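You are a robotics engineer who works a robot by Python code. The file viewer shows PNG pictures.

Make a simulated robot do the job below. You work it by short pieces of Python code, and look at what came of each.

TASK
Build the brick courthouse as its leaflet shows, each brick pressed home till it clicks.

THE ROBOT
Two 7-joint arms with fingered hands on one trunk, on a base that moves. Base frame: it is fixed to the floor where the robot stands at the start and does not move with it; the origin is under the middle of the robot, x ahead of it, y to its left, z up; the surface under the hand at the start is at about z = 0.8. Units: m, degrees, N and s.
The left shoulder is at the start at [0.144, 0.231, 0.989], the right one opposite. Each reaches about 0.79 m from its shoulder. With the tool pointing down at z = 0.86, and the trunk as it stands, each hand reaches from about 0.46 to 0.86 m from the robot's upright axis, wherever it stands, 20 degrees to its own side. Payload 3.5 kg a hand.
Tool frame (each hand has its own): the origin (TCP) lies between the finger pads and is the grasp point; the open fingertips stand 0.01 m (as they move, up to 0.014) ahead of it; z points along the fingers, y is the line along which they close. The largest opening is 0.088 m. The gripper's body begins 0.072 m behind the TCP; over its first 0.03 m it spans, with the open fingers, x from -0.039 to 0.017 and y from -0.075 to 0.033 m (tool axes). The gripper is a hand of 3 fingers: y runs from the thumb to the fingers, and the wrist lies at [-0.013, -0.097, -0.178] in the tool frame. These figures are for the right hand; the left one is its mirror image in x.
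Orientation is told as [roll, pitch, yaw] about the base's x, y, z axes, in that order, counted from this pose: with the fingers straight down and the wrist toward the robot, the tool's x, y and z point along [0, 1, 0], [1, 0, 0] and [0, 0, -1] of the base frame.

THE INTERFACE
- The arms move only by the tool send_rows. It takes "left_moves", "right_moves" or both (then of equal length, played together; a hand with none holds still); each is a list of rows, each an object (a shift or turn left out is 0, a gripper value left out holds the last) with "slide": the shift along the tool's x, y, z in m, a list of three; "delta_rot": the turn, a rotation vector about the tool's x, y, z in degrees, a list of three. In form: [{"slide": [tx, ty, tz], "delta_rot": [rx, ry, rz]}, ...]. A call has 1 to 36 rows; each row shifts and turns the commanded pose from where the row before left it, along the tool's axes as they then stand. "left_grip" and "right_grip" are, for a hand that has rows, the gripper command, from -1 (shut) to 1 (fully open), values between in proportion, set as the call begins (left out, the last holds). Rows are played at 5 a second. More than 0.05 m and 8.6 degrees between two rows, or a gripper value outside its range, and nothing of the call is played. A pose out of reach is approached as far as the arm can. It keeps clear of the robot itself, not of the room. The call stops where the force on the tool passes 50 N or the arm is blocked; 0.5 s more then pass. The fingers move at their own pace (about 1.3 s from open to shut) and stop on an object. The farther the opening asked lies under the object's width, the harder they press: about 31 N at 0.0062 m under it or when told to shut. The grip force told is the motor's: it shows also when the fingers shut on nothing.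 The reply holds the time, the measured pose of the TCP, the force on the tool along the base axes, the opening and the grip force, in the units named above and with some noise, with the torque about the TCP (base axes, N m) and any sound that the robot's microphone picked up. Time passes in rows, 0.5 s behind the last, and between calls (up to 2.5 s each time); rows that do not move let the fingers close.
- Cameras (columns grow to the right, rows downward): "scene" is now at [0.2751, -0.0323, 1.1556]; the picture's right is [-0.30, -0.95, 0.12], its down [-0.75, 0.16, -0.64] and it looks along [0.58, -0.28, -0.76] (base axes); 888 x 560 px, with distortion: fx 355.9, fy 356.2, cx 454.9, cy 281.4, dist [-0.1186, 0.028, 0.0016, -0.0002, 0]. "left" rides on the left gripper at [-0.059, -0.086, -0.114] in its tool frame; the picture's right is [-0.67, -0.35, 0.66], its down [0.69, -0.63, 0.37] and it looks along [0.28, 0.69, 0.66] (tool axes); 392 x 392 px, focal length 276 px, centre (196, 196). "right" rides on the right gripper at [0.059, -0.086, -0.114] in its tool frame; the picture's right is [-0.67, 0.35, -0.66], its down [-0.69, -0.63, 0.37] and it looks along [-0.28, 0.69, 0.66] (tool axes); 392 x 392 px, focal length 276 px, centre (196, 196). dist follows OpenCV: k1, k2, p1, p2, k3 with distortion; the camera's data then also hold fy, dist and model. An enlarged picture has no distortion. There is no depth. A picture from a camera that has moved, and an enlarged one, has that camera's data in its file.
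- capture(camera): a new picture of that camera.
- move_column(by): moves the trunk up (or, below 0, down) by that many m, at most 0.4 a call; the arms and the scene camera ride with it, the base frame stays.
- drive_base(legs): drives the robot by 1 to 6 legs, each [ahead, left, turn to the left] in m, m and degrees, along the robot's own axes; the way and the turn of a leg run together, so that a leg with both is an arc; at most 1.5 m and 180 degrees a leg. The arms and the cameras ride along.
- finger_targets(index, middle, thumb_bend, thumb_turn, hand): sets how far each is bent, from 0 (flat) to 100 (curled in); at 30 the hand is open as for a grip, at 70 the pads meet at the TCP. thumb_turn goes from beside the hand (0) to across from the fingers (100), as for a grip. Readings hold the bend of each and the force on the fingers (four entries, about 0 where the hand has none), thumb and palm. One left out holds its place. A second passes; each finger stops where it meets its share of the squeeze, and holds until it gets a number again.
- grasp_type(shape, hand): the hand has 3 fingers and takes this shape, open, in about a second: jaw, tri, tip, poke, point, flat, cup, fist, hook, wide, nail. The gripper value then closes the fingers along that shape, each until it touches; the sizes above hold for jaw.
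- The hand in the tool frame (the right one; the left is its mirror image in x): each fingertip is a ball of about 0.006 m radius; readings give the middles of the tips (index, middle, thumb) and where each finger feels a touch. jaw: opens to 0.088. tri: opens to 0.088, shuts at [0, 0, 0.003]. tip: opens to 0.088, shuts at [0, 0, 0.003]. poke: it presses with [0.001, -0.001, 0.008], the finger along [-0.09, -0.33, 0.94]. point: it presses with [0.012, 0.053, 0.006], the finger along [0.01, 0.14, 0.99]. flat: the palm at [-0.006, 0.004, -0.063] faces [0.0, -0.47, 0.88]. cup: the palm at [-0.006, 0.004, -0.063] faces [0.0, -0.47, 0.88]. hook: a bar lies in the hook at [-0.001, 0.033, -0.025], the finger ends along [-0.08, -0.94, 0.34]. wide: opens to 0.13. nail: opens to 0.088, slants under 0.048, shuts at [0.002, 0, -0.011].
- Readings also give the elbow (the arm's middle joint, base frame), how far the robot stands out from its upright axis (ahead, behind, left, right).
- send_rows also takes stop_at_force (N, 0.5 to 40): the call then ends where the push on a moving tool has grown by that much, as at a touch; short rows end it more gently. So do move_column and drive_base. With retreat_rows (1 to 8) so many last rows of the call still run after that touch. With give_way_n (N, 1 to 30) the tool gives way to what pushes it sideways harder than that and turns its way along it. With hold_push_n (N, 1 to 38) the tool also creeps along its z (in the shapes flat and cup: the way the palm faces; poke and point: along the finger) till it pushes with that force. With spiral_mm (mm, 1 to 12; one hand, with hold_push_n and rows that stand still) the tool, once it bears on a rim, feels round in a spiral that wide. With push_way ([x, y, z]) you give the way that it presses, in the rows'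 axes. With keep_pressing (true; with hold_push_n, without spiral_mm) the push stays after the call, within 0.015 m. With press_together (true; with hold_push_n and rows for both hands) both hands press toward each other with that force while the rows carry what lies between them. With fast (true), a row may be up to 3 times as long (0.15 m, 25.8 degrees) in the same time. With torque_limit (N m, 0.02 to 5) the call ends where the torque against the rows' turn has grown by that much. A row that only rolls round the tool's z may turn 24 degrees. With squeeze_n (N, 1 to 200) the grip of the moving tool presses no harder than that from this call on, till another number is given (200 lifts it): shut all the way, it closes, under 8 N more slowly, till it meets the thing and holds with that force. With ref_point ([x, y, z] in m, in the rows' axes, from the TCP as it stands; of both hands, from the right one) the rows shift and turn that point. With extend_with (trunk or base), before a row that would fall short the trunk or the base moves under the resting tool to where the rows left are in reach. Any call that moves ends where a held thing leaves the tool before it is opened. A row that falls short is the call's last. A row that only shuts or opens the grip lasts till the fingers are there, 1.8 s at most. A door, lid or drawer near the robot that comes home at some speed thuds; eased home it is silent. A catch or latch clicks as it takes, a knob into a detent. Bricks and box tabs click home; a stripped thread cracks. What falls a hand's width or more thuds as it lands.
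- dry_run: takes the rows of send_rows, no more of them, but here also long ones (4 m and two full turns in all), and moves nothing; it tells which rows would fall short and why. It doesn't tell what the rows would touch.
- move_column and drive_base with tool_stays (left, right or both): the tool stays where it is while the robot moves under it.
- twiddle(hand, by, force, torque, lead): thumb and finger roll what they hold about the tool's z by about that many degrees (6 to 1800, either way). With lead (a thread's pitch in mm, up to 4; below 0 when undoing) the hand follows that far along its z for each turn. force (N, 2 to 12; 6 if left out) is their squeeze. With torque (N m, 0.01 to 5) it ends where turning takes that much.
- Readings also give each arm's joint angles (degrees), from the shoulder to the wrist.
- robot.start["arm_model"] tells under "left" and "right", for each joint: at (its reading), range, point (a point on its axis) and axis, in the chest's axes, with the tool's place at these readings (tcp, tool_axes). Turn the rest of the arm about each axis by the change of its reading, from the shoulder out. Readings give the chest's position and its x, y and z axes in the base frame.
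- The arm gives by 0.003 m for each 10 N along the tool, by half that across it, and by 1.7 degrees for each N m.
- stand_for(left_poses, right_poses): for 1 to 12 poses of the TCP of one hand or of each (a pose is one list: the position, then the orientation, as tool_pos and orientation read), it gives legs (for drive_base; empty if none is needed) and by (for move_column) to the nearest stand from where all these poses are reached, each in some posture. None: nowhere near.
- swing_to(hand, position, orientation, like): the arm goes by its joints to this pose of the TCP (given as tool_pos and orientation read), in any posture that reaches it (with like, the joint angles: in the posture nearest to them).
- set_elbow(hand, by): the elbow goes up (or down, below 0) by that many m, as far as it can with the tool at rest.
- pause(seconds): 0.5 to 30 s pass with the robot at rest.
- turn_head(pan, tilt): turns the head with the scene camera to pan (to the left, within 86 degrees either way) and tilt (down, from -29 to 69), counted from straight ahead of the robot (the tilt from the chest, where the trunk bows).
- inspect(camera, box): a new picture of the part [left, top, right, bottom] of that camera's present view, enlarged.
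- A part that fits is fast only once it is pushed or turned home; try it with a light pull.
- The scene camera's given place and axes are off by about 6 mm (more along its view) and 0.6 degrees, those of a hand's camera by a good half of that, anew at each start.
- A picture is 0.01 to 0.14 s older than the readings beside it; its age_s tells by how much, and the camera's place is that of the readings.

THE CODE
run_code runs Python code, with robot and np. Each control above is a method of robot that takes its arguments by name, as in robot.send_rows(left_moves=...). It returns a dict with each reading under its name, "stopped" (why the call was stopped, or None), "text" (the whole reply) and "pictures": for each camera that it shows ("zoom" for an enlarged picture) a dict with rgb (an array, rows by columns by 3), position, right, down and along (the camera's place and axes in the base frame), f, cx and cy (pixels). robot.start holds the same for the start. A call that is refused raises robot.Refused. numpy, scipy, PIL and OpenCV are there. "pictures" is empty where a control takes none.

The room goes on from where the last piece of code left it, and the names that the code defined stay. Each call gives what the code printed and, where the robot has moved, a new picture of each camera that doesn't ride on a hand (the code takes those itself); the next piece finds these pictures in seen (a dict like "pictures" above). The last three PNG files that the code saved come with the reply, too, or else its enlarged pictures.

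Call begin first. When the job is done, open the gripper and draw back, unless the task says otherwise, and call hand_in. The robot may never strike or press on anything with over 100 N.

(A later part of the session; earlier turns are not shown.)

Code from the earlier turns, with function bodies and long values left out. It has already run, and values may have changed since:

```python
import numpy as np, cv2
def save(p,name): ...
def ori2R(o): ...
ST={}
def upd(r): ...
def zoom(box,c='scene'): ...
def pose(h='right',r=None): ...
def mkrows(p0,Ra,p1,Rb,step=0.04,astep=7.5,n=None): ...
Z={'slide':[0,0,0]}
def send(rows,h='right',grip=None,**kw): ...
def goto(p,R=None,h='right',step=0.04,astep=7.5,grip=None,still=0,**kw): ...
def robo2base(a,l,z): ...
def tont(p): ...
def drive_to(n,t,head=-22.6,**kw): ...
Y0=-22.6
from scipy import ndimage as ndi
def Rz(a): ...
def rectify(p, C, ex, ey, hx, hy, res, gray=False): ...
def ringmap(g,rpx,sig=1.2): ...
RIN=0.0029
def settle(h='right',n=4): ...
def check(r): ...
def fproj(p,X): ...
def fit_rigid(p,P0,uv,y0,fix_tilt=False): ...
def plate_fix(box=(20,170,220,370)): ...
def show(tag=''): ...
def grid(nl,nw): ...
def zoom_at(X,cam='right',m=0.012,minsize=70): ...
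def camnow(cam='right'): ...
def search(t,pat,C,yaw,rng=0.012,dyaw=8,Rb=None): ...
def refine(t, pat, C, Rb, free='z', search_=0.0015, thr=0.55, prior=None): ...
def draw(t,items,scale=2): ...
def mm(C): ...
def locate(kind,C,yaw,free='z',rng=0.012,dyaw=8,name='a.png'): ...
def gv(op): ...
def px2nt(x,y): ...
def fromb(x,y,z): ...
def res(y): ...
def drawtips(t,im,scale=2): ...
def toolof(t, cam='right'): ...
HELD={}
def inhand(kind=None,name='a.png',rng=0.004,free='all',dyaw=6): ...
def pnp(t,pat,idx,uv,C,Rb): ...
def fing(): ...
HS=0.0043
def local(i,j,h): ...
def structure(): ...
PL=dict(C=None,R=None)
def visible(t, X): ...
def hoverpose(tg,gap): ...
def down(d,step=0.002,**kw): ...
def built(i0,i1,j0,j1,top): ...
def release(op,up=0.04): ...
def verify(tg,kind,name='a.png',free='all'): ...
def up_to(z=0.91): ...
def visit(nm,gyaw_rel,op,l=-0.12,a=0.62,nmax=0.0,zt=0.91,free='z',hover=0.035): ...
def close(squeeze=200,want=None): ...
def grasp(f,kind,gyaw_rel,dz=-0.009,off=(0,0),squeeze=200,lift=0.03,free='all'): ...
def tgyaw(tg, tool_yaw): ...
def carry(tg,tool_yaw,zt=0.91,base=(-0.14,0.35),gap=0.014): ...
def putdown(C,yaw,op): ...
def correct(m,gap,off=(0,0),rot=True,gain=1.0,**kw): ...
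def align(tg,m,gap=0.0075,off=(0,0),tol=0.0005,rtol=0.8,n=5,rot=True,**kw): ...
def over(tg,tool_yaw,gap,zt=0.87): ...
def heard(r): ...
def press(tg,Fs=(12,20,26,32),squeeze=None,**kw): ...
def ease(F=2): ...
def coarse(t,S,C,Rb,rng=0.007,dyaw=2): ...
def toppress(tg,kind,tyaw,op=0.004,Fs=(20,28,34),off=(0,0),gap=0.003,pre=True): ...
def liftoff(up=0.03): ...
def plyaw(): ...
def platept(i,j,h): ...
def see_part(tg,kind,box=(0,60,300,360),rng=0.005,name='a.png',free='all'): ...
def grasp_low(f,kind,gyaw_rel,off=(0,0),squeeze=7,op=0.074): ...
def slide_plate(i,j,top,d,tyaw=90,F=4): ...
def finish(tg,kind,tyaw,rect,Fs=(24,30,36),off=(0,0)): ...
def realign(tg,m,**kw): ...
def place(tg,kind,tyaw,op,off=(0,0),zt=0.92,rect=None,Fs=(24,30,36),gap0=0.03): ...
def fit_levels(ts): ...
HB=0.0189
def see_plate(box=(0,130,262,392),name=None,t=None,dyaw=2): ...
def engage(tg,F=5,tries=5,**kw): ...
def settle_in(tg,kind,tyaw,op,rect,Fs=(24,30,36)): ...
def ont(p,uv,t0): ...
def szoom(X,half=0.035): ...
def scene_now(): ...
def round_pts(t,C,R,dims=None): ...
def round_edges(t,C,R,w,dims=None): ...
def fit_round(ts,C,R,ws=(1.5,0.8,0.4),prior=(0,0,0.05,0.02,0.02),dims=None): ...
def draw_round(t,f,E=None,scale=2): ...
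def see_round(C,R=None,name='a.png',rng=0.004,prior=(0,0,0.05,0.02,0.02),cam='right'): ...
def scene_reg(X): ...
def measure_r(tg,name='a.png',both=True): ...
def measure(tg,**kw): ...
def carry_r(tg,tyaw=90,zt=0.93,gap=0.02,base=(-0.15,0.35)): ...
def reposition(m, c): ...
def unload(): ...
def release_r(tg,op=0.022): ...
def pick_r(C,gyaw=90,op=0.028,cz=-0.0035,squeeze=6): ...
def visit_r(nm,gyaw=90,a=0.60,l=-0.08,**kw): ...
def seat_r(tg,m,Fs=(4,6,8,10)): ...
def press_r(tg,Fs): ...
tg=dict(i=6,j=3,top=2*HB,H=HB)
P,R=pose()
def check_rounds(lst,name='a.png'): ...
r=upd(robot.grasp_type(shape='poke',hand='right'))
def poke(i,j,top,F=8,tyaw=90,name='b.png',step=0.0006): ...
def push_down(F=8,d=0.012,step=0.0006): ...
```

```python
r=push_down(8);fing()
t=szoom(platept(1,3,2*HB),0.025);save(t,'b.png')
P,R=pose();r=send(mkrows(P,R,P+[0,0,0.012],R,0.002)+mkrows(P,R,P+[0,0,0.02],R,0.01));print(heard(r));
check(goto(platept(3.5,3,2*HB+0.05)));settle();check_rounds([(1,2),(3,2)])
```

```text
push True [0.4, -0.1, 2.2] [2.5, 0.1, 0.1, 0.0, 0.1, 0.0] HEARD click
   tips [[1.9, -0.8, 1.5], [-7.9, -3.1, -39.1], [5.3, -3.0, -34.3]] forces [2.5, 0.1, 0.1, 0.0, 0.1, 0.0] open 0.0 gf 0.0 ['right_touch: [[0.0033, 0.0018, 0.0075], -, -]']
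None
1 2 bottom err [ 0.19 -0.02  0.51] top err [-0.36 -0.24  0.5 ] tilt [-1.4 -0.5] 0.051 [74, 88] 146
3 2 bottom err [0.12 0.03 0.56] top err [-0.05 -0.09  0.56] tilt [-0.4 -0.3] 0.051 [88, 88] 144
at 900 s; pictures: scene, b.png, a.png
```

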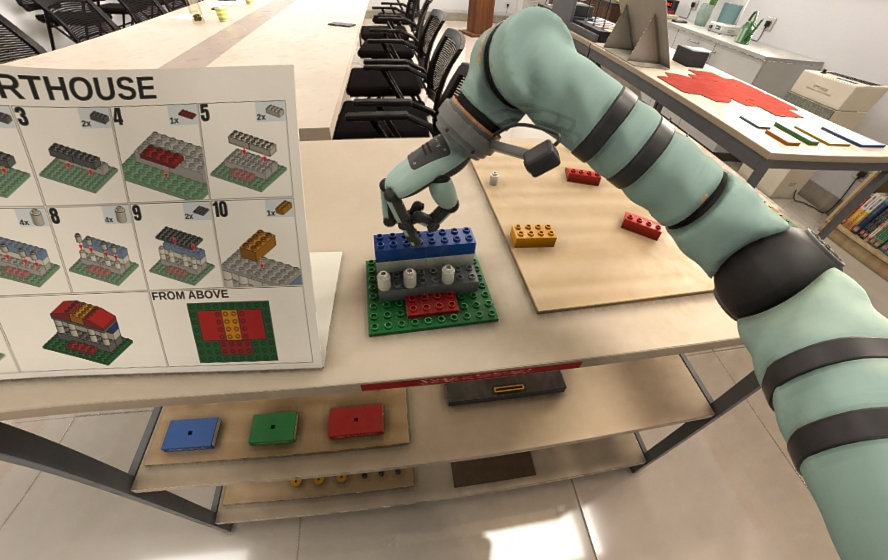

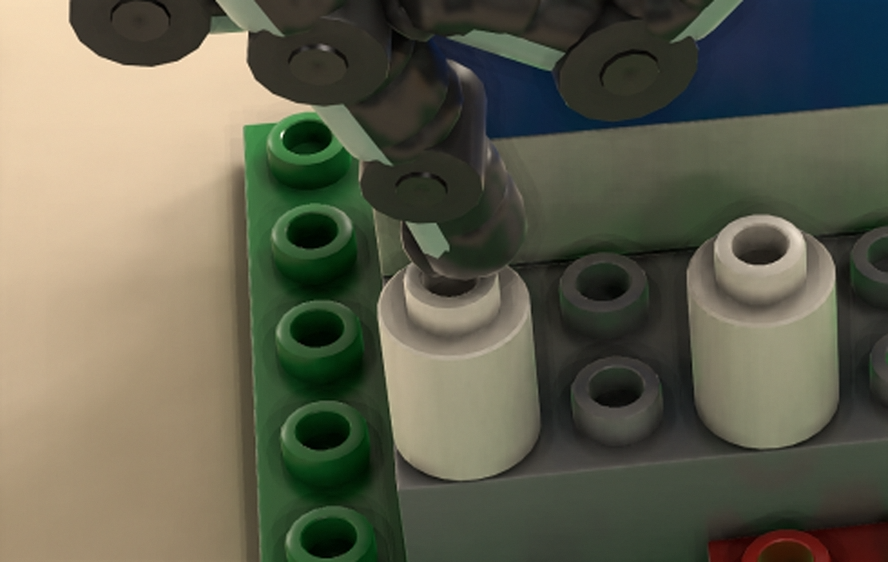

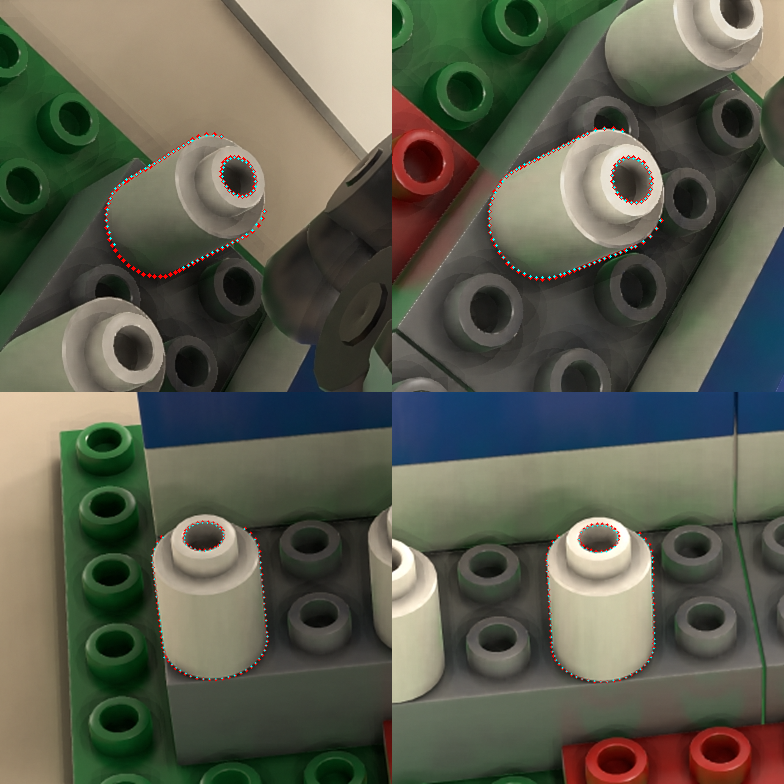

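```python
SOUNDS=[]
def upd(r):
    if 'time' in r: ST.pop('heard',None)
    ST.update({k:v for k,v in r.items() if k not in('pictures',)})
    if r.get('heard'): SOUNDS.append((r.get('time'),r['heard']));print('   *** SOUND',r.get('time'),r['heard'])
    return r
poke(1-0.06,3+0.17,2*HB)
r=push_down(12);fing()
P,R=pose();r=send(mkrows(P,R,P+[0,0,0.012],R,0.002)+mkrows(P,R,P+[0,0,0.02],R,0.01))
check(goto(platept(3.5,3,2*HB+0.05)));settle();check_rounds([(1,2),(3,2)])
```

```text
tip err [ 1.1 -0.1  8.3]
tip err [1.  0.1 4.1]
tip err [-0.   0.5  3.7]
push False [1.0, 2.7, 7.1] [7.1, 0.0, 0.0, 0.0, 0.0, 0.0] HEARD None
   tips [[3.0, -8.3, -0.4], [-7.9, -3.1, -39.1], [5.3, -3.0, -34.3]] forces [7.1, 0.0, 0.0, 0.0, 0.0, 0.0] open 0.0 gf 0.1 ['right_touch: [[0.0064, -0.0077, 0.0027], -, -]']
1 2 bottom err [ 0.36 -0.77 -0.36] top err [ 2.19 -0.78 -0.43] tilt [ 4.5 -0. ] 0.105 [14, 56] 39
3 2 bottom err [-0.99  0.64 -0.21] top err [ 0.78  0.56 -0.27] tilt [ 4.4 -0.2] 0.092 [25, 43] 40
at 914 s; pictures: scene, b.png, a.png
```

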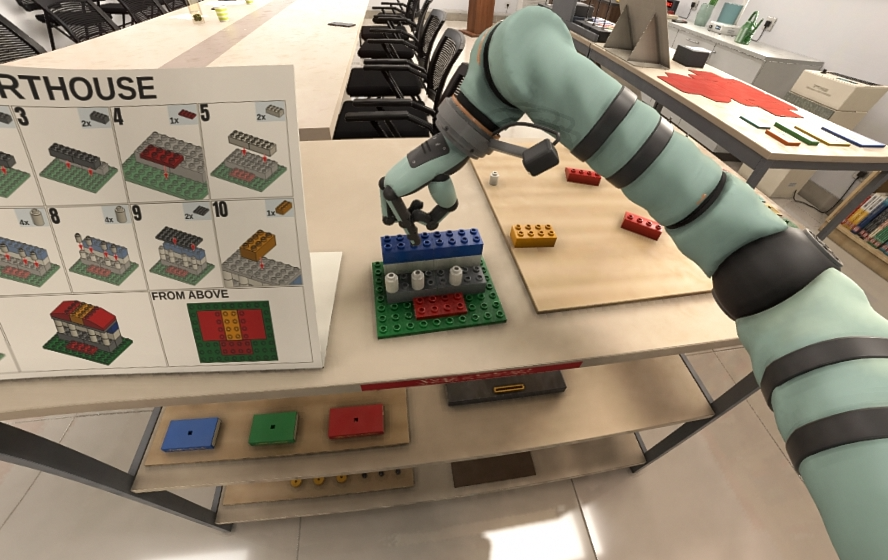

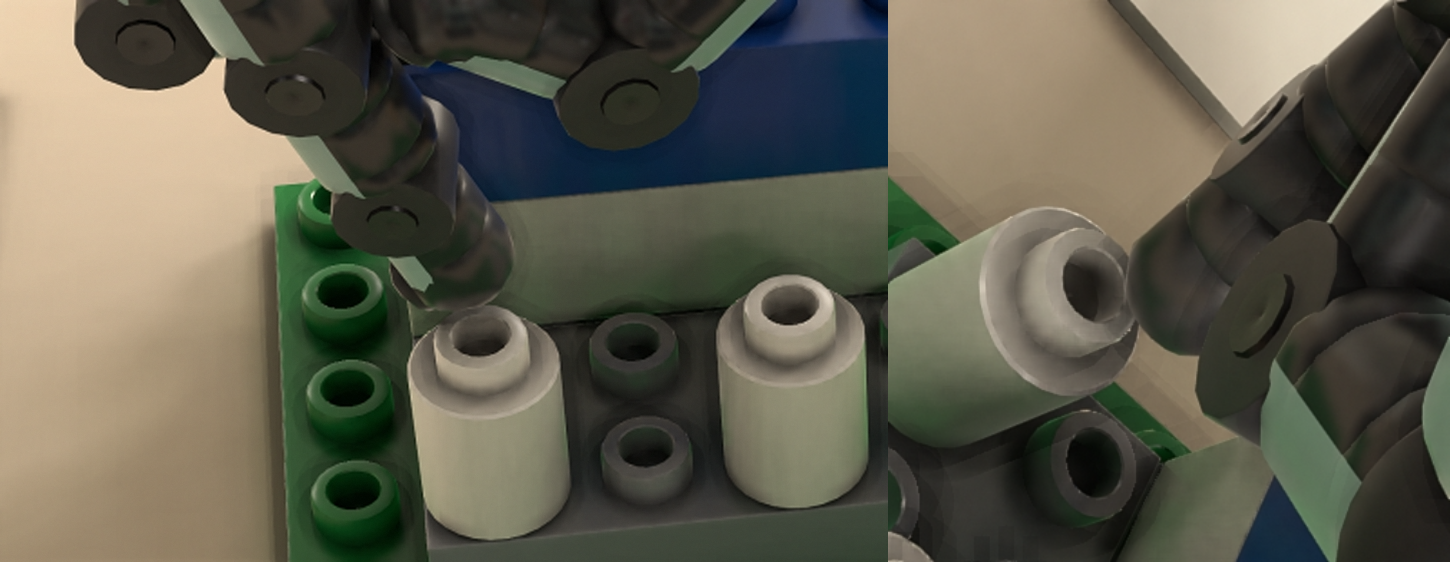

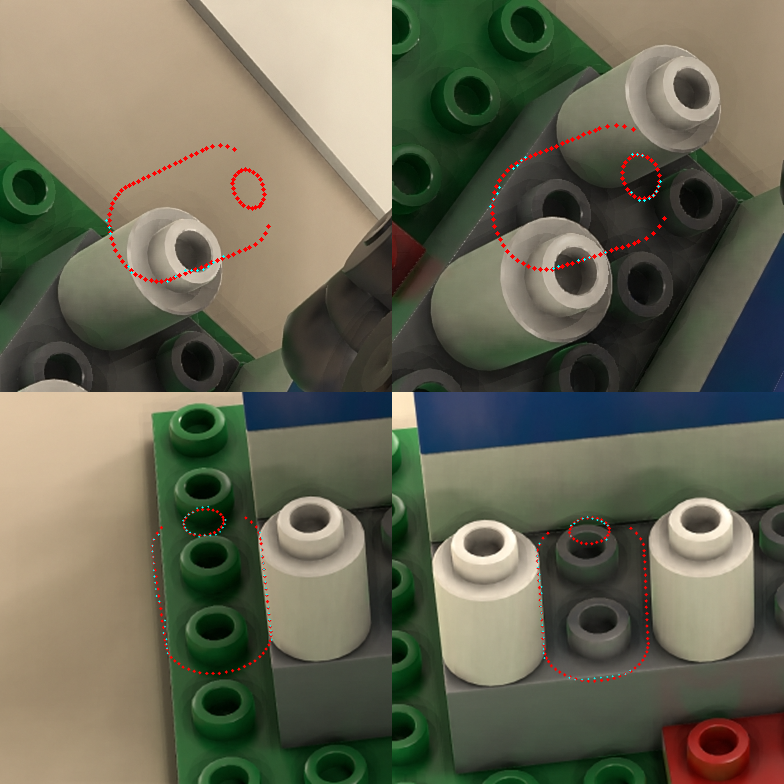

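```python
def coarse(t,S,C,Rb,rng=0.02,dyaw=2):
    res=0.0004;best=(-1,);k=int(rng/res);maps={}
    for h in np.unique(S[:,2]):
        g,ok=rectify(t,C+Rb[:,2]*h,Rb[:,0],Rb[:,1],0.086+rng,0.086+rng,res,True)
        M=np.maximum(ringmap(g,RIN/res,0.8),0)**2*ndi.minimum_filter(ok,size=15);maps[h]=ndi.maximum_filter(M,3)*0.5+M*0.5
    n=g.shape[0]//2;yy,xx=np.mgrid[-k:k+1,-k:k+1]*res;W=1-0.10*np.clip((np.hypot(xx,yy)-0.005)/0.01,0,1)
    for a in np.arange(-dyaw,dyaw+0.1,0.5):
        T=0
        for q,h in zip(S@Rz(a).T,S[:,2]):
            i=n-int(round(q[1]/res));j=n+int(round(q[0]/res));T=T+maps[h][i-k:i+k+1,j-k:j+k+1]
        T=T*W;i,j=np.unravel_index(np.argmax(T),T.shape)
        if T[i,j]>best[0]: best=(T[i,j],C+Rb[:,0]*(j-k)*res-Rb[:,1]*(i-k)*res,Rb@Rz(a))
    if np.linalg.norm(best[1]-C)>0.007: print('   !!! plate found',(np.linalg.norm(best[1]-C)*1000).round(1),'mm from where expected')
    return best
print(mm(PL['C']));PL['C']=PL['C']-0.016*PL['R'][:,1]
fp=see_plate((0,60,300,360),name='b.png',dyaw=4);print(mm(fp['C']),fp['yaw']-Y0,len(fp['k']),fp['err'])
check_rounds([(1,2),(3,2),(6,2)]);print(SOUNDS)
```

```text
[447.2 301.7 808.8]
[448.3 285.7 809.4] 4.007582218762778 38 0.07033239717948919
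1 2 bottom err [0.16 0.03 0.39] top err [-0.09 -0.09  0.38] tilt [-0.6 -0.3] 0.051 [76, 88] 148
3 2 bottom err [0.13 0.05 0.38] top err [-0.02  0.01  0.38] tilt [-0.4 -0.1] 0.051 [88, 88] 153
6 2 bottom err [0.07 0.12 0.54] top err [-0.18 -0.05  0.54] tilt [-0.6 -0.4] 0.049 [88, 88] 152
[]
at 914 s; pictures: b.png, a.png
```

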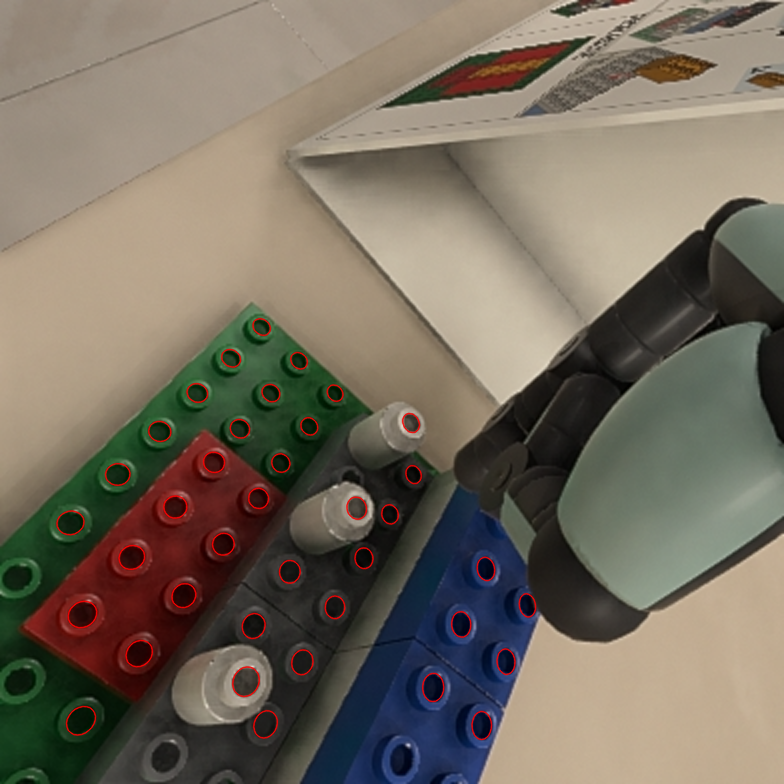

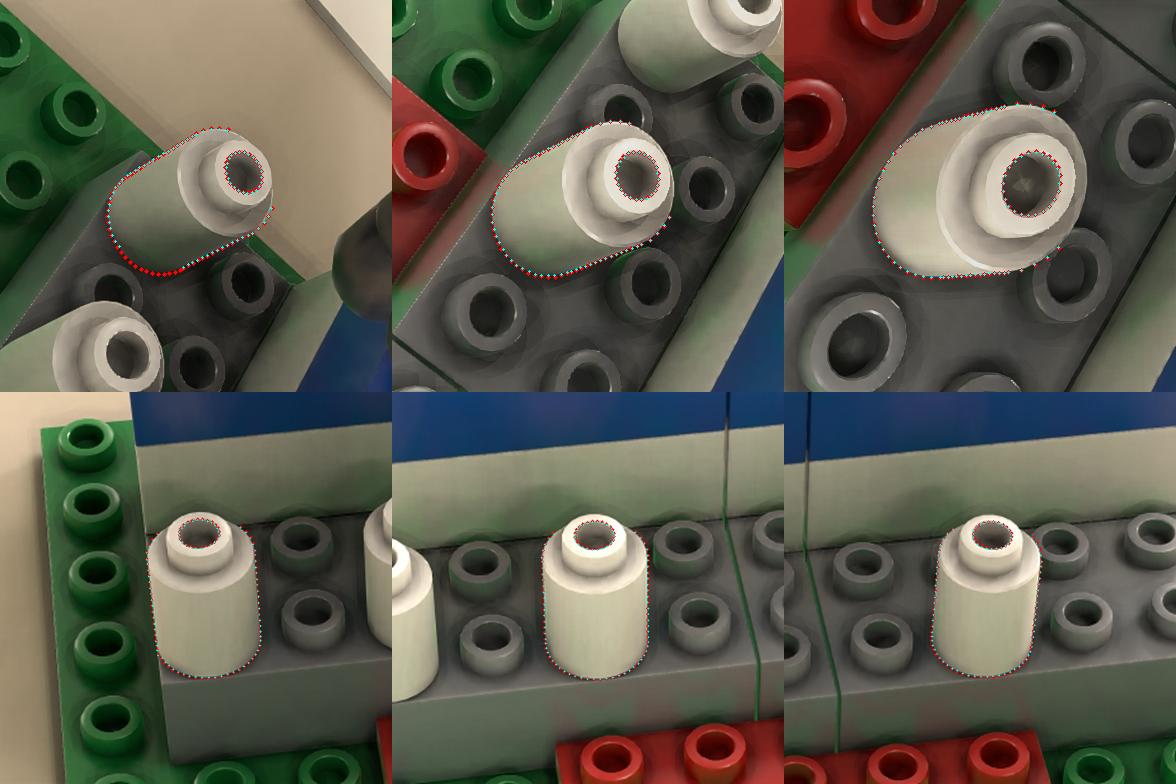

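```python
up_to(0.93);upd(robot.grasp_type(shape='tri',hand='right'))
def release_r(tg,op=0.0175):
    unload();r=send([Z]*4,grip=-1,squeeze_n=1);fing()
    r=send([Z]*3,grip=gv(op));r=upd(robot.pause(seconds=0.5));print('opened',r['right_opening'],r['right_mean force']);fing()
    P,R=pose();r=send(mkrows(P,R,P+[0,0,0.02],R,0.003),stop_at_force=3);print('lifted',r['stopped'],heard(r));settle()
    P,R=pose();HELD.update(c=R.T@(platept(tg['i'],tg['j'],tg['top'])-P),R=R.T@PL['R']);return measure(tg)
fr=visit_r('R1',0,l=-0.15,cz=-0.0015)
tg=dict(i=8,j=3,top=2*HB,H=HB)
m=carry_r(tg,gap=0.028)
m,ok=seat_r(tg,m);print(ok)
```

```text
base n,t [0.0175 0.2981] -22.2 None
[104.2, 59.4, -66.5, 91.3, 89.8, -89.3, 84.8]
part [705.8 145.8 829. ] yaw 22.6 n 1 err 0.0 0.0 score 0.8
round [705.9 145.8 829. ] tilt [ 0.1 -0.1] err 0.003 [84] 84 in tool [-0.4 -0.9 28.6]
round [705.  146.6 829.2] tilt [ 0.  -0.2] err 0.004 [88] 88 in tool [ 0.6  4.  13.2]
round [706.  146.8 828.8] tilt [ 0.2 -0.1] err 0.007 [88] 88 in tool [-0.3  4.1 -1.5]
   tips [[7.8, 11.7, 3.4], [-8.5, 10.6, 2.6], [0.0, -10.7, 2.3]] forces [2.9, 1.7, 0.0, 0.1, 4.6, 0.0] open 0.0095 gf 6.1 ['right_touch: [[0.0049, 0.0074, 0.0031], [-0.0044, 0.0066, 0.0031], [0.0, -0.0068, 0.0027]]']
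round [705.2 146.7 830. ] tilt [0.6 1.4] err 0.029 [75] 61 in tool [-0.4  3.3 -2.5]
   tips [[7.8, 11.7, 3.4], [-8.5, 10.6, 2.6], [-1.6, -10.5, 2.0]] forces [2.5, 2.1, 0.0, 0.0, 4.6, 0.0] open 0.0094 gf 6.1 ['right_touch: [[0.005, 0.0063, 0.0031], [-0.0046, 0.0069, 0.0024], [0.0, -0.0073, 0.0032]]']
round [705.9 145.5 853.9] tilt [0.9 2.3] err 0.01 [75] 62 in tool [-0.6  3.6 -2.2]
base n,t [-0.153   0.3538] -22.1 None
[91.0, 56.9, -42.6, 85.2, 140.7, -102.0, -13.0]
err n,t,z [-2.02 -1.2  30.72] rot [-0.3  1.6 -0. ] | hand c [-0.7  3.2 -3.3] | studs 34/18 fit 0.052/0.048 [67, 72] 110 plate [448.2 286.5 807.9] 4.02 F [0.3, 0.5, 0.6]
err n,t,z [ 0.35 -0.12  9.04] rot [ 0.   1.3 -0. ] | hand c [-0.8  3.  -3.2] | studs 28/19 fit 0.047/0.075 [69, 73] 108 plate [448.8 286.  808.7] 3.99 F [1.0, -0.3, -0.2]
err n,t,z [ 0.32 -0.26  6.46] rot [0.9 1.3 0. ] | hand c [-0.9  2.8 -3.1] | studs 27/19 fit 0.032/0.051 [69, 72] 103 plate [449.3 284.7 808. ] 3.98 F [0.0, 0.4, -0.4]
touch True [-0.3, 0.2, -0.4] None
err n,t,z [0.05 0.24 3.53] rot [1.8 0.9 0. ] | hand c [-0.9  2.8 -3.2] | studs 27/18 fit 0.037/0.055 [67, 71] 99 plate [448.  285.2 808. ] 4.02 F [-0.3, 0.2, -0.4]
press 4 [0.41, -0.42, 2.68] [4.1, 3.6, 0.1, 0.0, 5.2, 0.0] HEARD None
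err n,t,z [0.08 0.3  2.24] rot [ 1.6 -0.9  0. ] | hand c [-0.2  2.7 -3.8] | studs 27/19 fit 0.043/0.053 [69, 71] 102 plate [448.6 285.8 809.3] 4.11 F [0.0, 0.0, 3.5]
press 6 [0.6, -0.59, 4.66] [4.1, 6.8, 0.1, 0.0, 5.3, 0.1] HEARD None
err n,t,z [0.04 0.31 1.75] rot [ 1.8 -0.4 -0. ] | hand c [-0.1  2.6 -3.9] | studs 26/17 fit 0.047/0.049 [66, 72] 94 plate [449.1 285.7 808.8] 4.05 F [0.7, -0.3, 4.5]
press 8 [1.2, -1.59, 6.67] [3.9, 9.8, 0.0, 0.1, 5.5, 0.0] HEARD None
err n,t,z [0.05 0.28 0.79] rot [ 1.8  0.2 -0. ] | hand c [-0.1  2.4 -4.2] | studs 25/17 fit 0.043/0.064 [66, 72] 89 plate [448.8 284.5 808.9] 4.08 F [1.1, -1.6, 7.8]
   *** SOUND 950.2 click
press 10 [1.11, -1.6, 8.84] [4.1, 9.4, 0.1, 0.1, 6.1, 0.0] HEARD click
err n,t,z [0.05 0.25 0.53] rot [0.2 0.5 0. ] | hand c [-0.   3.1 -4.8] | studs 24/17 fit 0.041/0.071 [70, 70] 93 plate [448.2 285.2 808.5] 4.04 F [0.0, -1.5, 9.4]
True
at 950 s; pictures: scene, a.png
```

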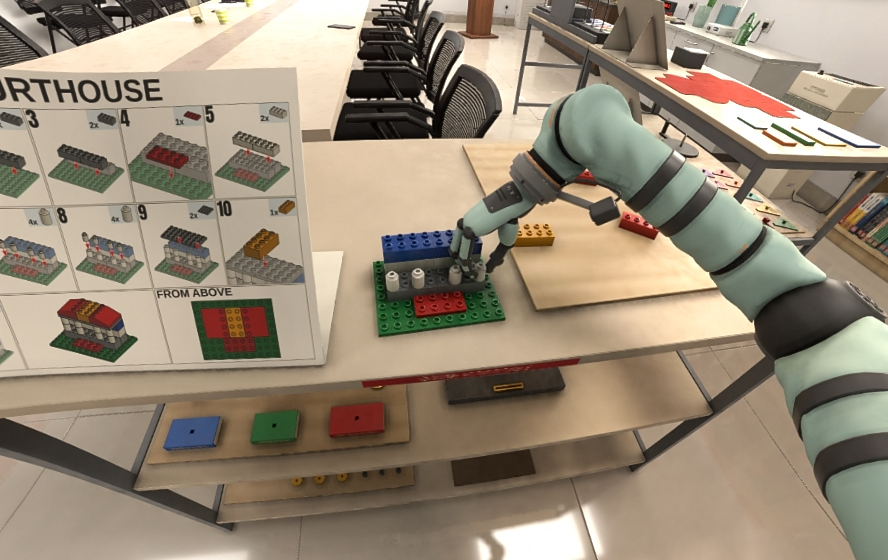

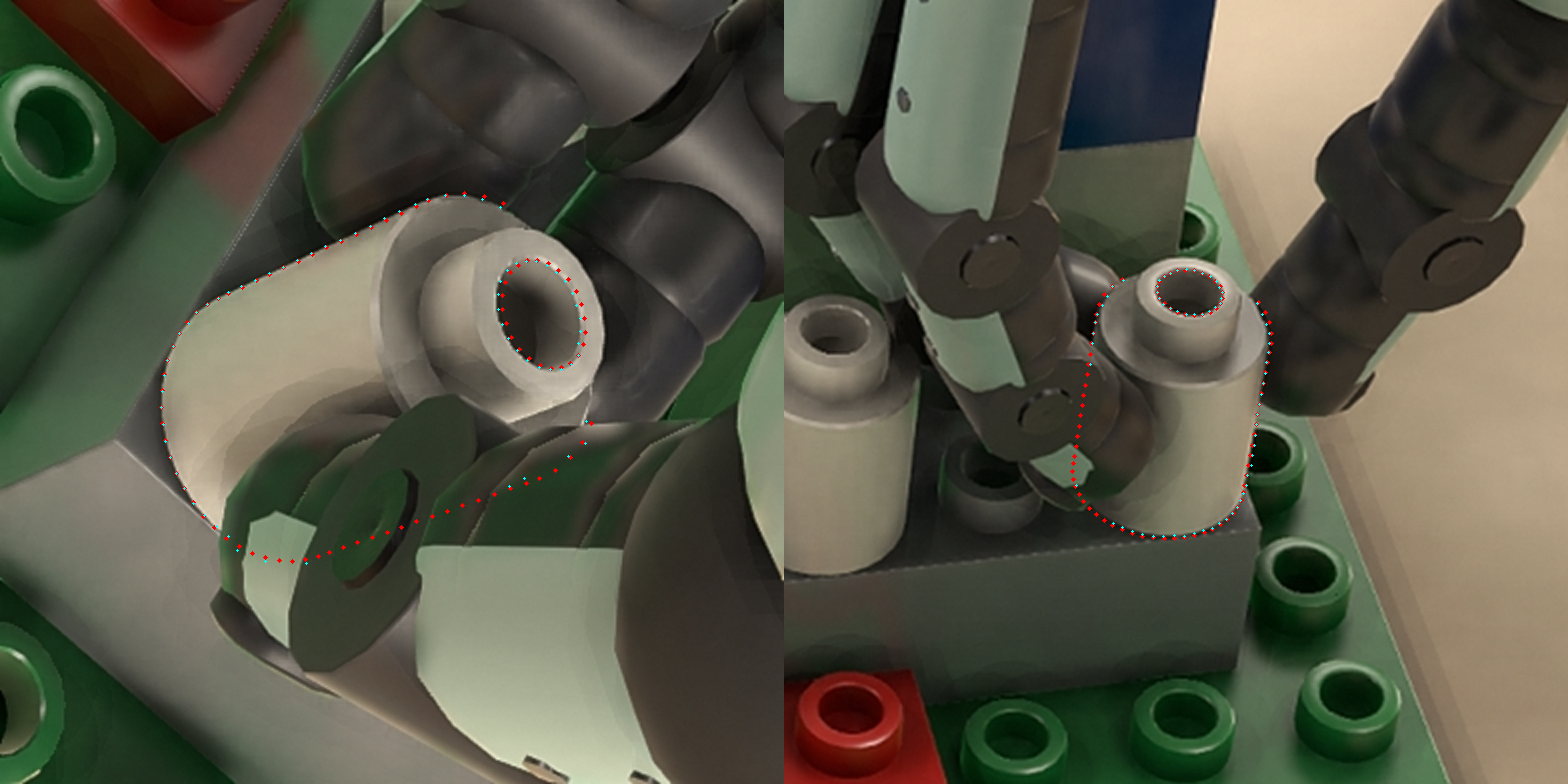

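```python
m=release_r(tg);built(8,8,3,3,2*HB)
P,R=pose();check(goto(P+[0,0,0.03]));check(goto(platept(7,3,2*HB+0.05),grip=gv(0.05),squeeze_n=200));settle()
check_rounds([(1,2),(3,2),(6,2),(8,2)]);save(zoom([360,225,510,335]),'b.png');print(SOUNDS)
```

```text
eased [0.27, -0.17, 3.05]
   tips [[8.1, 12.4, 4.1], [-7.5, 10.0, 2.6], [-1.2, -12.0, 3.1]] forces [1.9, 4.6, 0.1, 0.1, 0.8, 0.0] open 0.0101 gf 1.2 ['right_touch: [[0.0056, 0.0072, 0.0037], [-0.0042, 0.0073, 0.0024], [0.0004, -0.0054, 0.0027]]']
opened 0.0183 [-0.12, -0.82, 0.5]
   tips [[7.9, 16.2, 3.2], [-6.5, 15.0, 2.8], [-1.2, -14.6, 2.7]] forces [0.7, 1.5, 0.0, 0.1, 0.0, 0.0] open 0.0183 gf 0.0 ['right_touch: [[0.0064, 0.0117, 0.0032], [-0.003, 0.0317, -0.002], -]']
lifted None None
err n,t,z [0.03 0.08 0.8 ] rot [ 0.1 -0.2 -0. ] | hand c [ 3.4  4.6 15.5] | studs 31/19 fit 0.053/0.051 [88, 84] 132 plate [444.2 287.5 809.5] 4.56 F [-0.7, 0.4, 0.1]
1 2 bottom err [0.32 0.02 0.17] top err [-0.06  0.03  0.17] tilt [-0.9  0. ] 0.046 [79, 88] 128
3 2 bottom err [ 0.22 -0.03  0.33] top err [0.   0.08 0.32] tilt [-0.5  0.3] 0.052 [76, 88] 150
6 2 bottom err [0.11 0.09 0.34] top err [-0.05 -0.02  0.34] tilt [-0.4 -0.3] 0.045 [88, 88] 140
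8 2 bottom err [0.1  0.13 0.54] top err [ 0.01 -0.33  0.54] tilt [-0.2 -1.1] 0.049 [88, 88] 154
[(950.2, 'click')]
at 959 s; pictures: scene, a.png, b.png
```

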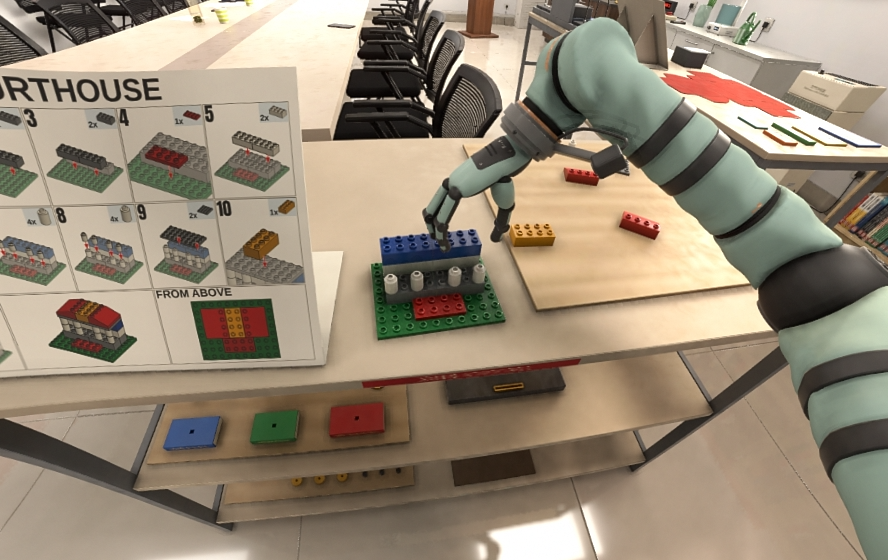

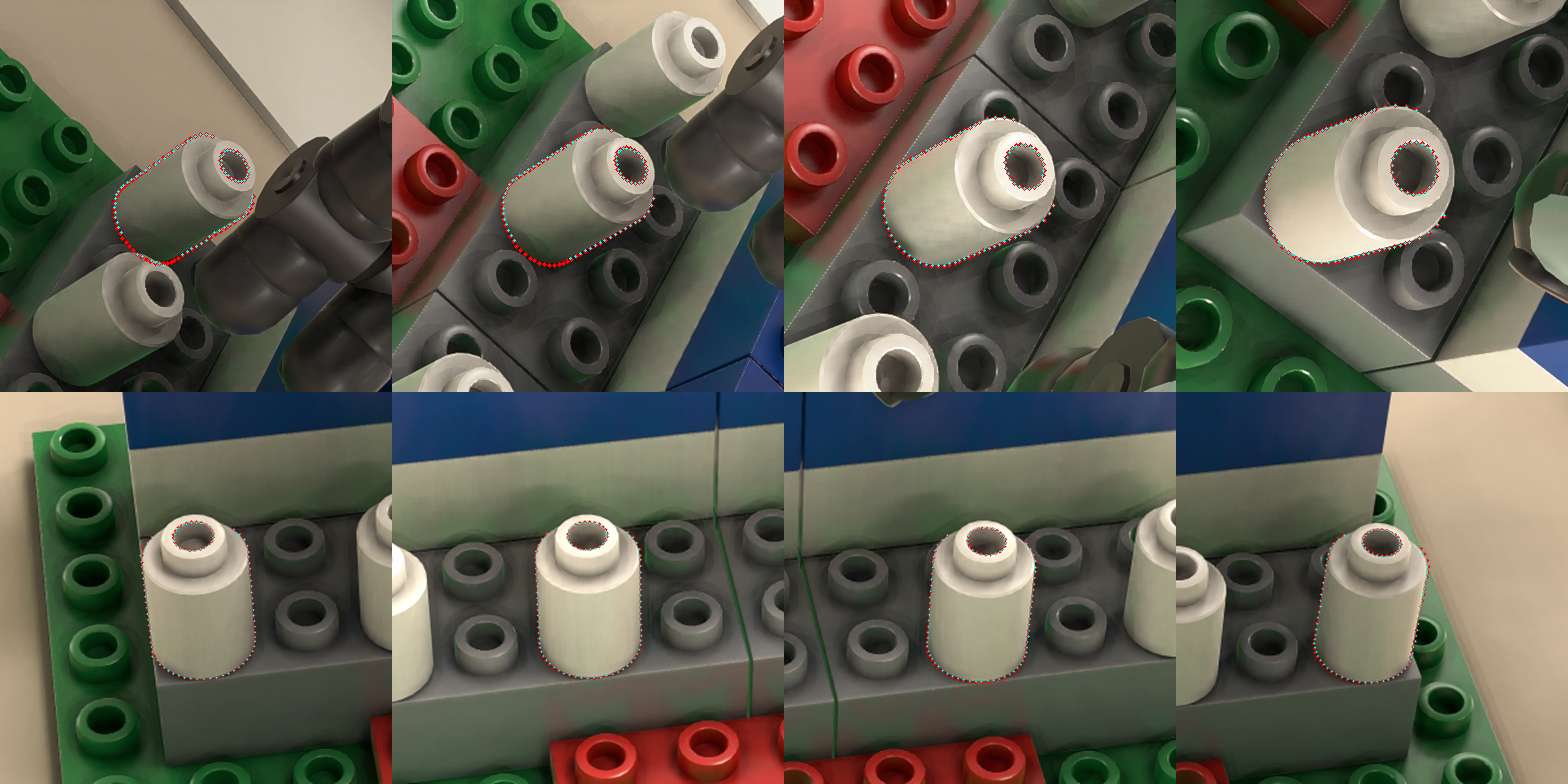

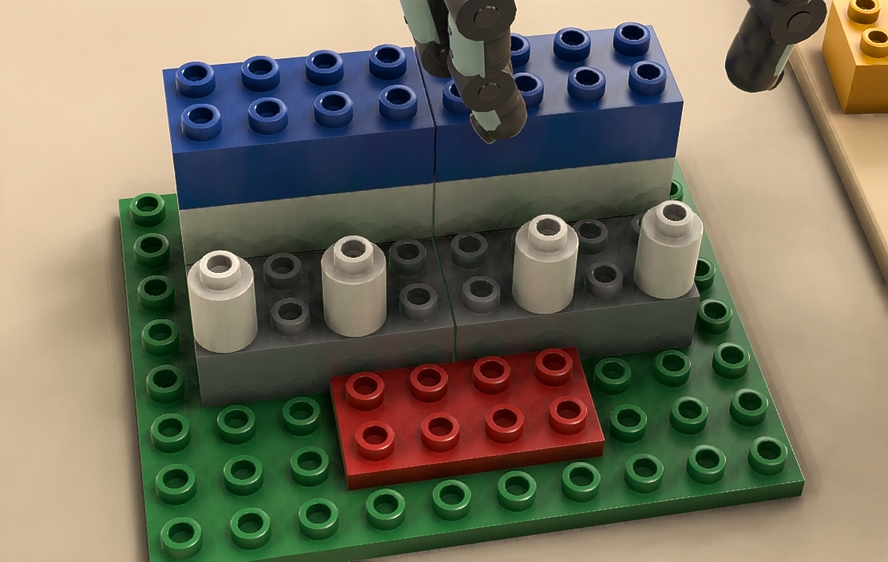

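```python
fr=visit_r('R5',50,l=-0.12,cz=-0.002)
def carry_r(tg,tyaw=90,zt=0.935,gap=0.028,base=None):
    T=platept(tg['i'],tg['j'],0);base=base or (tont(T)[0]-0.585,tont(T)[1]+0.0)
    up_to(zt);check(goto(robo2base(0.60,-0.08,zt),ori2R([0,0,plyaw()+80])));drive_to(*base);Rt=ori2R([0,0,plyaw()+tyaw])
    P1=platept(tg['i'],tg['j'],tg['top']+gap)-Rt@HELD['c']
    check(goto([P1[0],P1[1],zt],Rt));check(goto(P1+[0,0,0.012],Rt));check(goto(P1,Rt,step=0.006));settle();print(ST['right_joint angles'])
    return measure(tg)
tg=dict(i=3,j=3,top=3*HB,H=HB)
m=carry_r(tg,112)
```

```text
base n,t [ 0.01  -0.125] -22.6 None
[95.4, 54.4, -50.8, 79.4, 109.8, -80.9, 17.3]
part [ 694.5 -251.   829. ] yaw 22.6 n 1 err 0.0 0.0 score 0.69
round [ 694.5 -251.2  829.1] tilt [ 0.  -0.1] err 0.013 [84] 73 in tool [-2.8 -0.1 29.6]
round [ 695.8 -251.9  828.4] tilt [ 0.4 -0.1] err 0.005 [88] 81 in tool [-0.3  3.6 13.3]
round [ 694.9 -250.8  828.4] tilt [ 0.1 -0.1] err 0.018 [88] 82 in tool [ 0.2  3.4 -2.7]
   tips [[7.9, 10.0, 2.8], [-8.0, 8.3, 3.7], [-0.3, -11.6, 1.3]] forces [3.6, 1.4, 0.1, 0.0, 4.9, 0.0] open 0.0103 gf 6.0 ['right_touch: [[0.0058, 0.0059, 0.0025], [-0.0036, 0.0046, 0.0035], [0.002, -0.0078, 0.0021]]']
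round [ 694.1 -251.4  828.7] tilt [0.1 0.7] err 0.037 [76] 57 in tool [ 0.4  2.5 -3.1]
   tips [[6.7, 9.4, 3.2], [-8.0, 8.3, 3.7], [-0.3, -11.6, 1.3]] forces [4.3, 2.0, 0.0, 0.0, 5.4, 0.1] open 0.0101 gf 5.9 ['right_touch: [[0.0045, 0.0066, 0.0017], [-0.0036, 0.0049, 0.0028], [0.0013, -0.0082, 0.002]]']
round [ 693.1 -251.5  854.1] tilt [-0.5  0.7] err 0.018 [73] 59 in tool [ 0.6  2.1 -3.7]
base n,t [-0.1519  0.3152] -23.0 None
[103.0, 34.4, -46.4, 66.2, 147.6, -115.8, -21.1]
err n,t,z [ 0.23 -3.1  25.19] rot [-2.3 -0.6 -0. ] | hand c [ 0.3  2.2 -3.7] | studs 44/22 fit 0.057/0.063 [70, 74] 92 plate [444.6 287.3 809.7] 4.52 F [0.1, -0.6, -0.1]
at 987 s; pictures: scene, a.png
```

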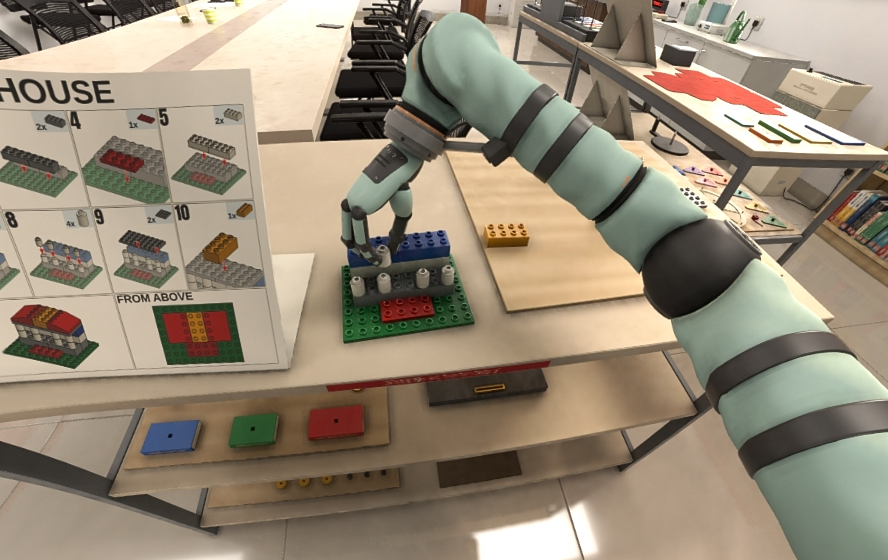

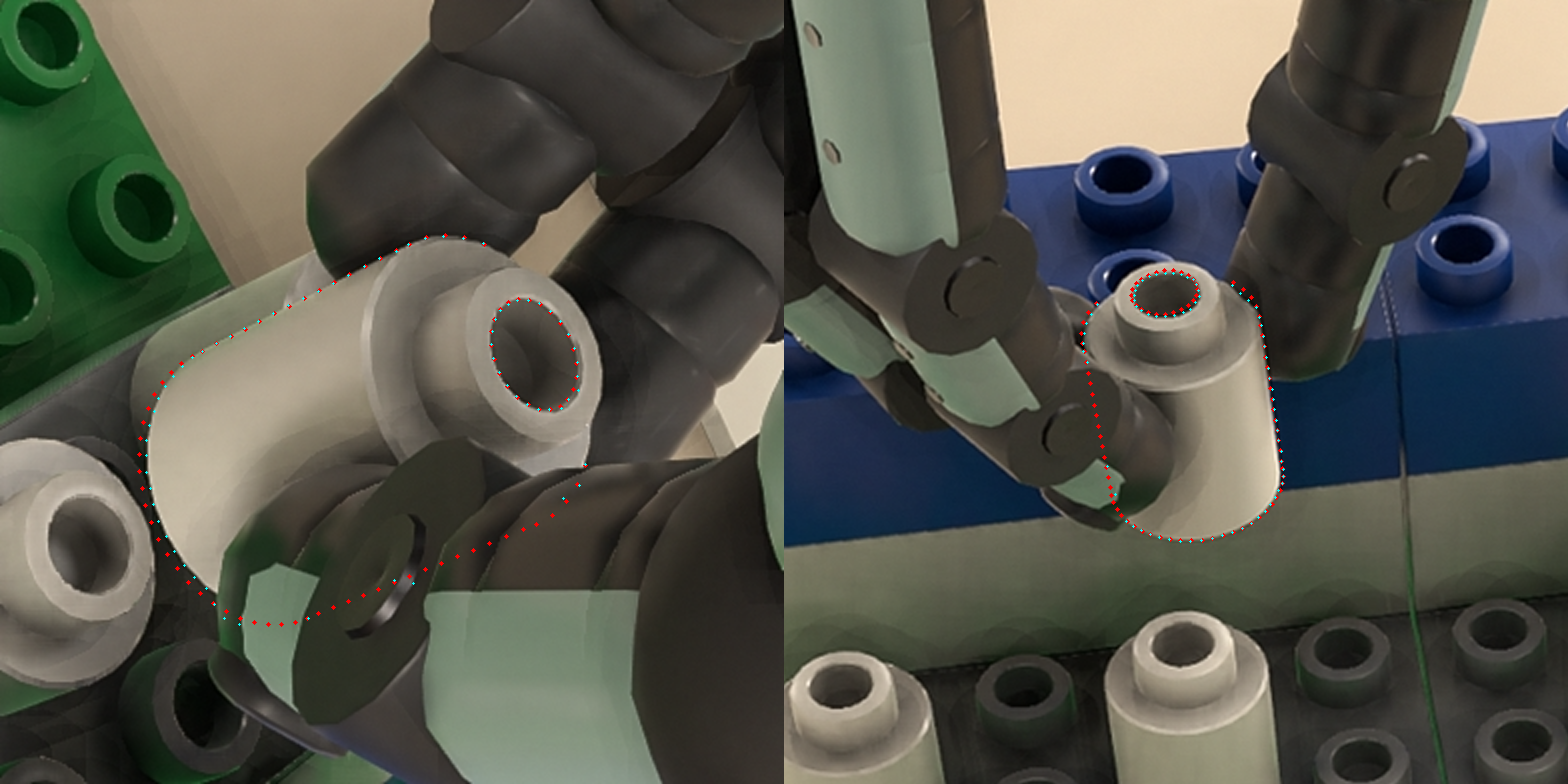

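```python
import inspect as _ins
m=measure(tg)
m,ok=seat_r(tg,m,Fs=(4,6,8,10,12));print(ok)
```

```text
err n,t,z [ 0.24 -3.12 25.18] rot [-2.4 -0.7  0. ] | hand c [ 0.4  2.2 -3.7] | studs 44/22 fit 0.060/0.065 [70, 74] 93 plate [444.6 287.3 809.8] 4.52 F [0.1, -0.6, -0.1]
err n,t,z [0.4  0.73 8.72] rot [-1.5 -0.8  0. ] | hand c [ 0.4  2.1 -3.8] | studs 41/23 fit 0.056/0.067 [73, 76] 97 plate [444.8 287.2 810. ] 4.57 F [0.4, 0.2, 1.0]
err n,t,z [ 0.23 -0.08  7.15] rot [-1.5 -0.8  0. ] | hand c [ 0.4  2.1 -3.8] | studs 42/24 fit 0.060/0.054 [72, 74] 95 plate [445.  288.2 809.4] 4.62 F [-0.8, -0.7, 0.9]
touch True [-0.4, 0.2, -0.4] None
err n,t,z [ 0.45 -0.07  3.6 ] rot [-0.6 -2.   0. ] | hand c [ 0.7  2.  -3.9] | studs 41/27 fit 0.062/0.051 [69, 73] 107 plate [444.8 287.8 809.7] 4.63 F [-0.4, 0.2, -0.4]
press 4 [0.16, -0.06, 2.93] [4.4, 2.2, 0.1, 0.1, 5.7, 0.0] HEARD None
err n,t,z [ 0.24 -0.09  2.  ] rot [-2.  -1.3 -0. ] | hand c [ 0.5  2.2 -4.4] | studs 40/26 fit 0.071/0.052 [69, 76] 110 plate [445.2 287.3 808.7] 4.57 F [-0.1, -0.8, 3.5]
   *** SOUND 995.0 click
press 6 [0.19, -0.63, 4.16] [4.5, 2.1, 0.1, 0.0, 6.2, 0.1] HEARD click
err n,t,z [ 0.14 -0.08  0.36] rot [-0.7  0.2  0. ] | hand c [ 0.3  1.5 -4.7] | studs 40/28 fit 0.069/0.050 [68, 73] 118 plate [445.3 287.5 810.4] 4.65 F [0.0, -2.0, 5.9]
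True
at 995 s; pictures: scene, a.png
```

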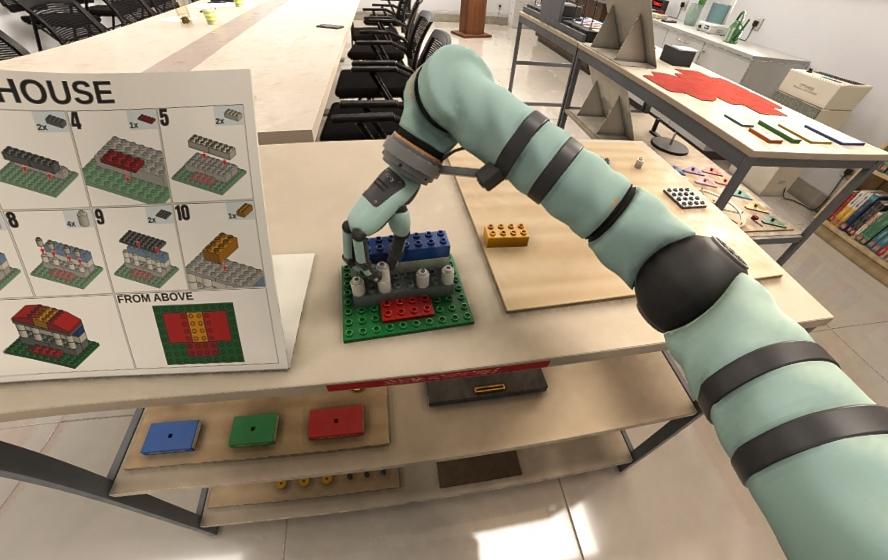

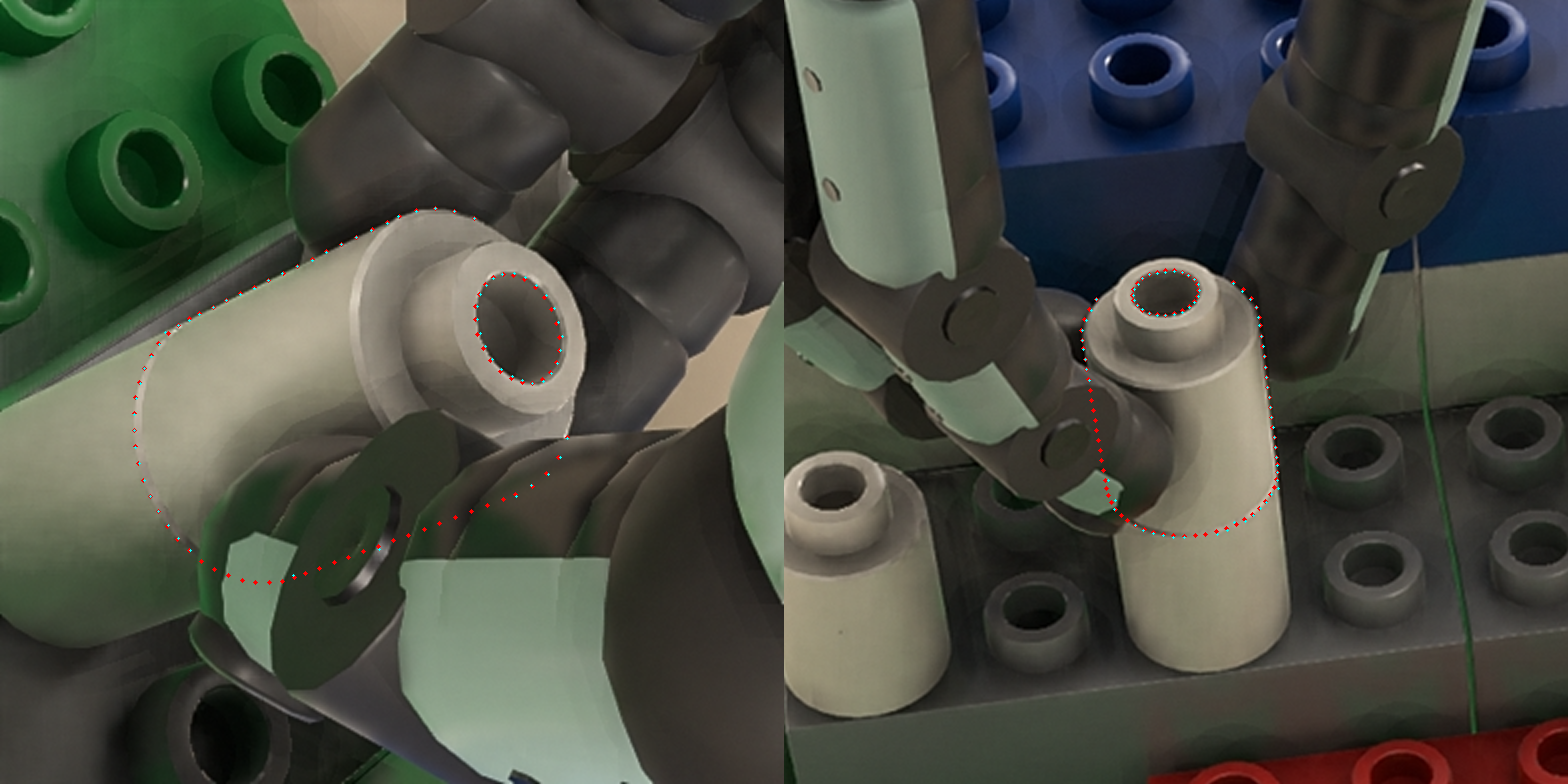

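```python
m=release_r(tg);built(3,3,3,3,3*HB);print(SOUNDS[-4:])
```

```text
eased [-0.1, -0.67, 2.27]
   tips [[7.2, 9.3, 3.9], [-7.8, 9.8, 2.7], [0.5, -14.0, 3.6]] forces [2.0, 0.5, 0.1, 0.1, 1.6, 0.0] open 0.0087 gf 0.7 ['right_touch: [[0.0051, 0.0056, 0.0041], [-0.0037, 0.0051, 0.0035], [0.0014, -0.0087, 0.0032]]']
opened 0.0164 [-0.35, -0.23, 0.03]
   tips [[6.9, 15.4, 3.9], [-8.0, 15.0, 2.8], [-0.4, -15.6, 3.2]] forces [0.0, 0.1, 0.1, 0.1, 0.1, 0.1] open 0.0164 gf 0.1 []
lifted None None
err n,t,z [ 0.01 -0.13  0.33] rot [-0.3 -0.2 -0. ] | hand c [ 0.9  1.6 15.2] | studs 43/30 fit 0.055/0.048 [77, 78] 122 plate [444.8 288.6 809.8] 4.62 F [0.7, -0.1, -0.4]
[(950.2, 'click'), (995.0, 'click')]
at 1002 s; pictures: scene, a.png
```

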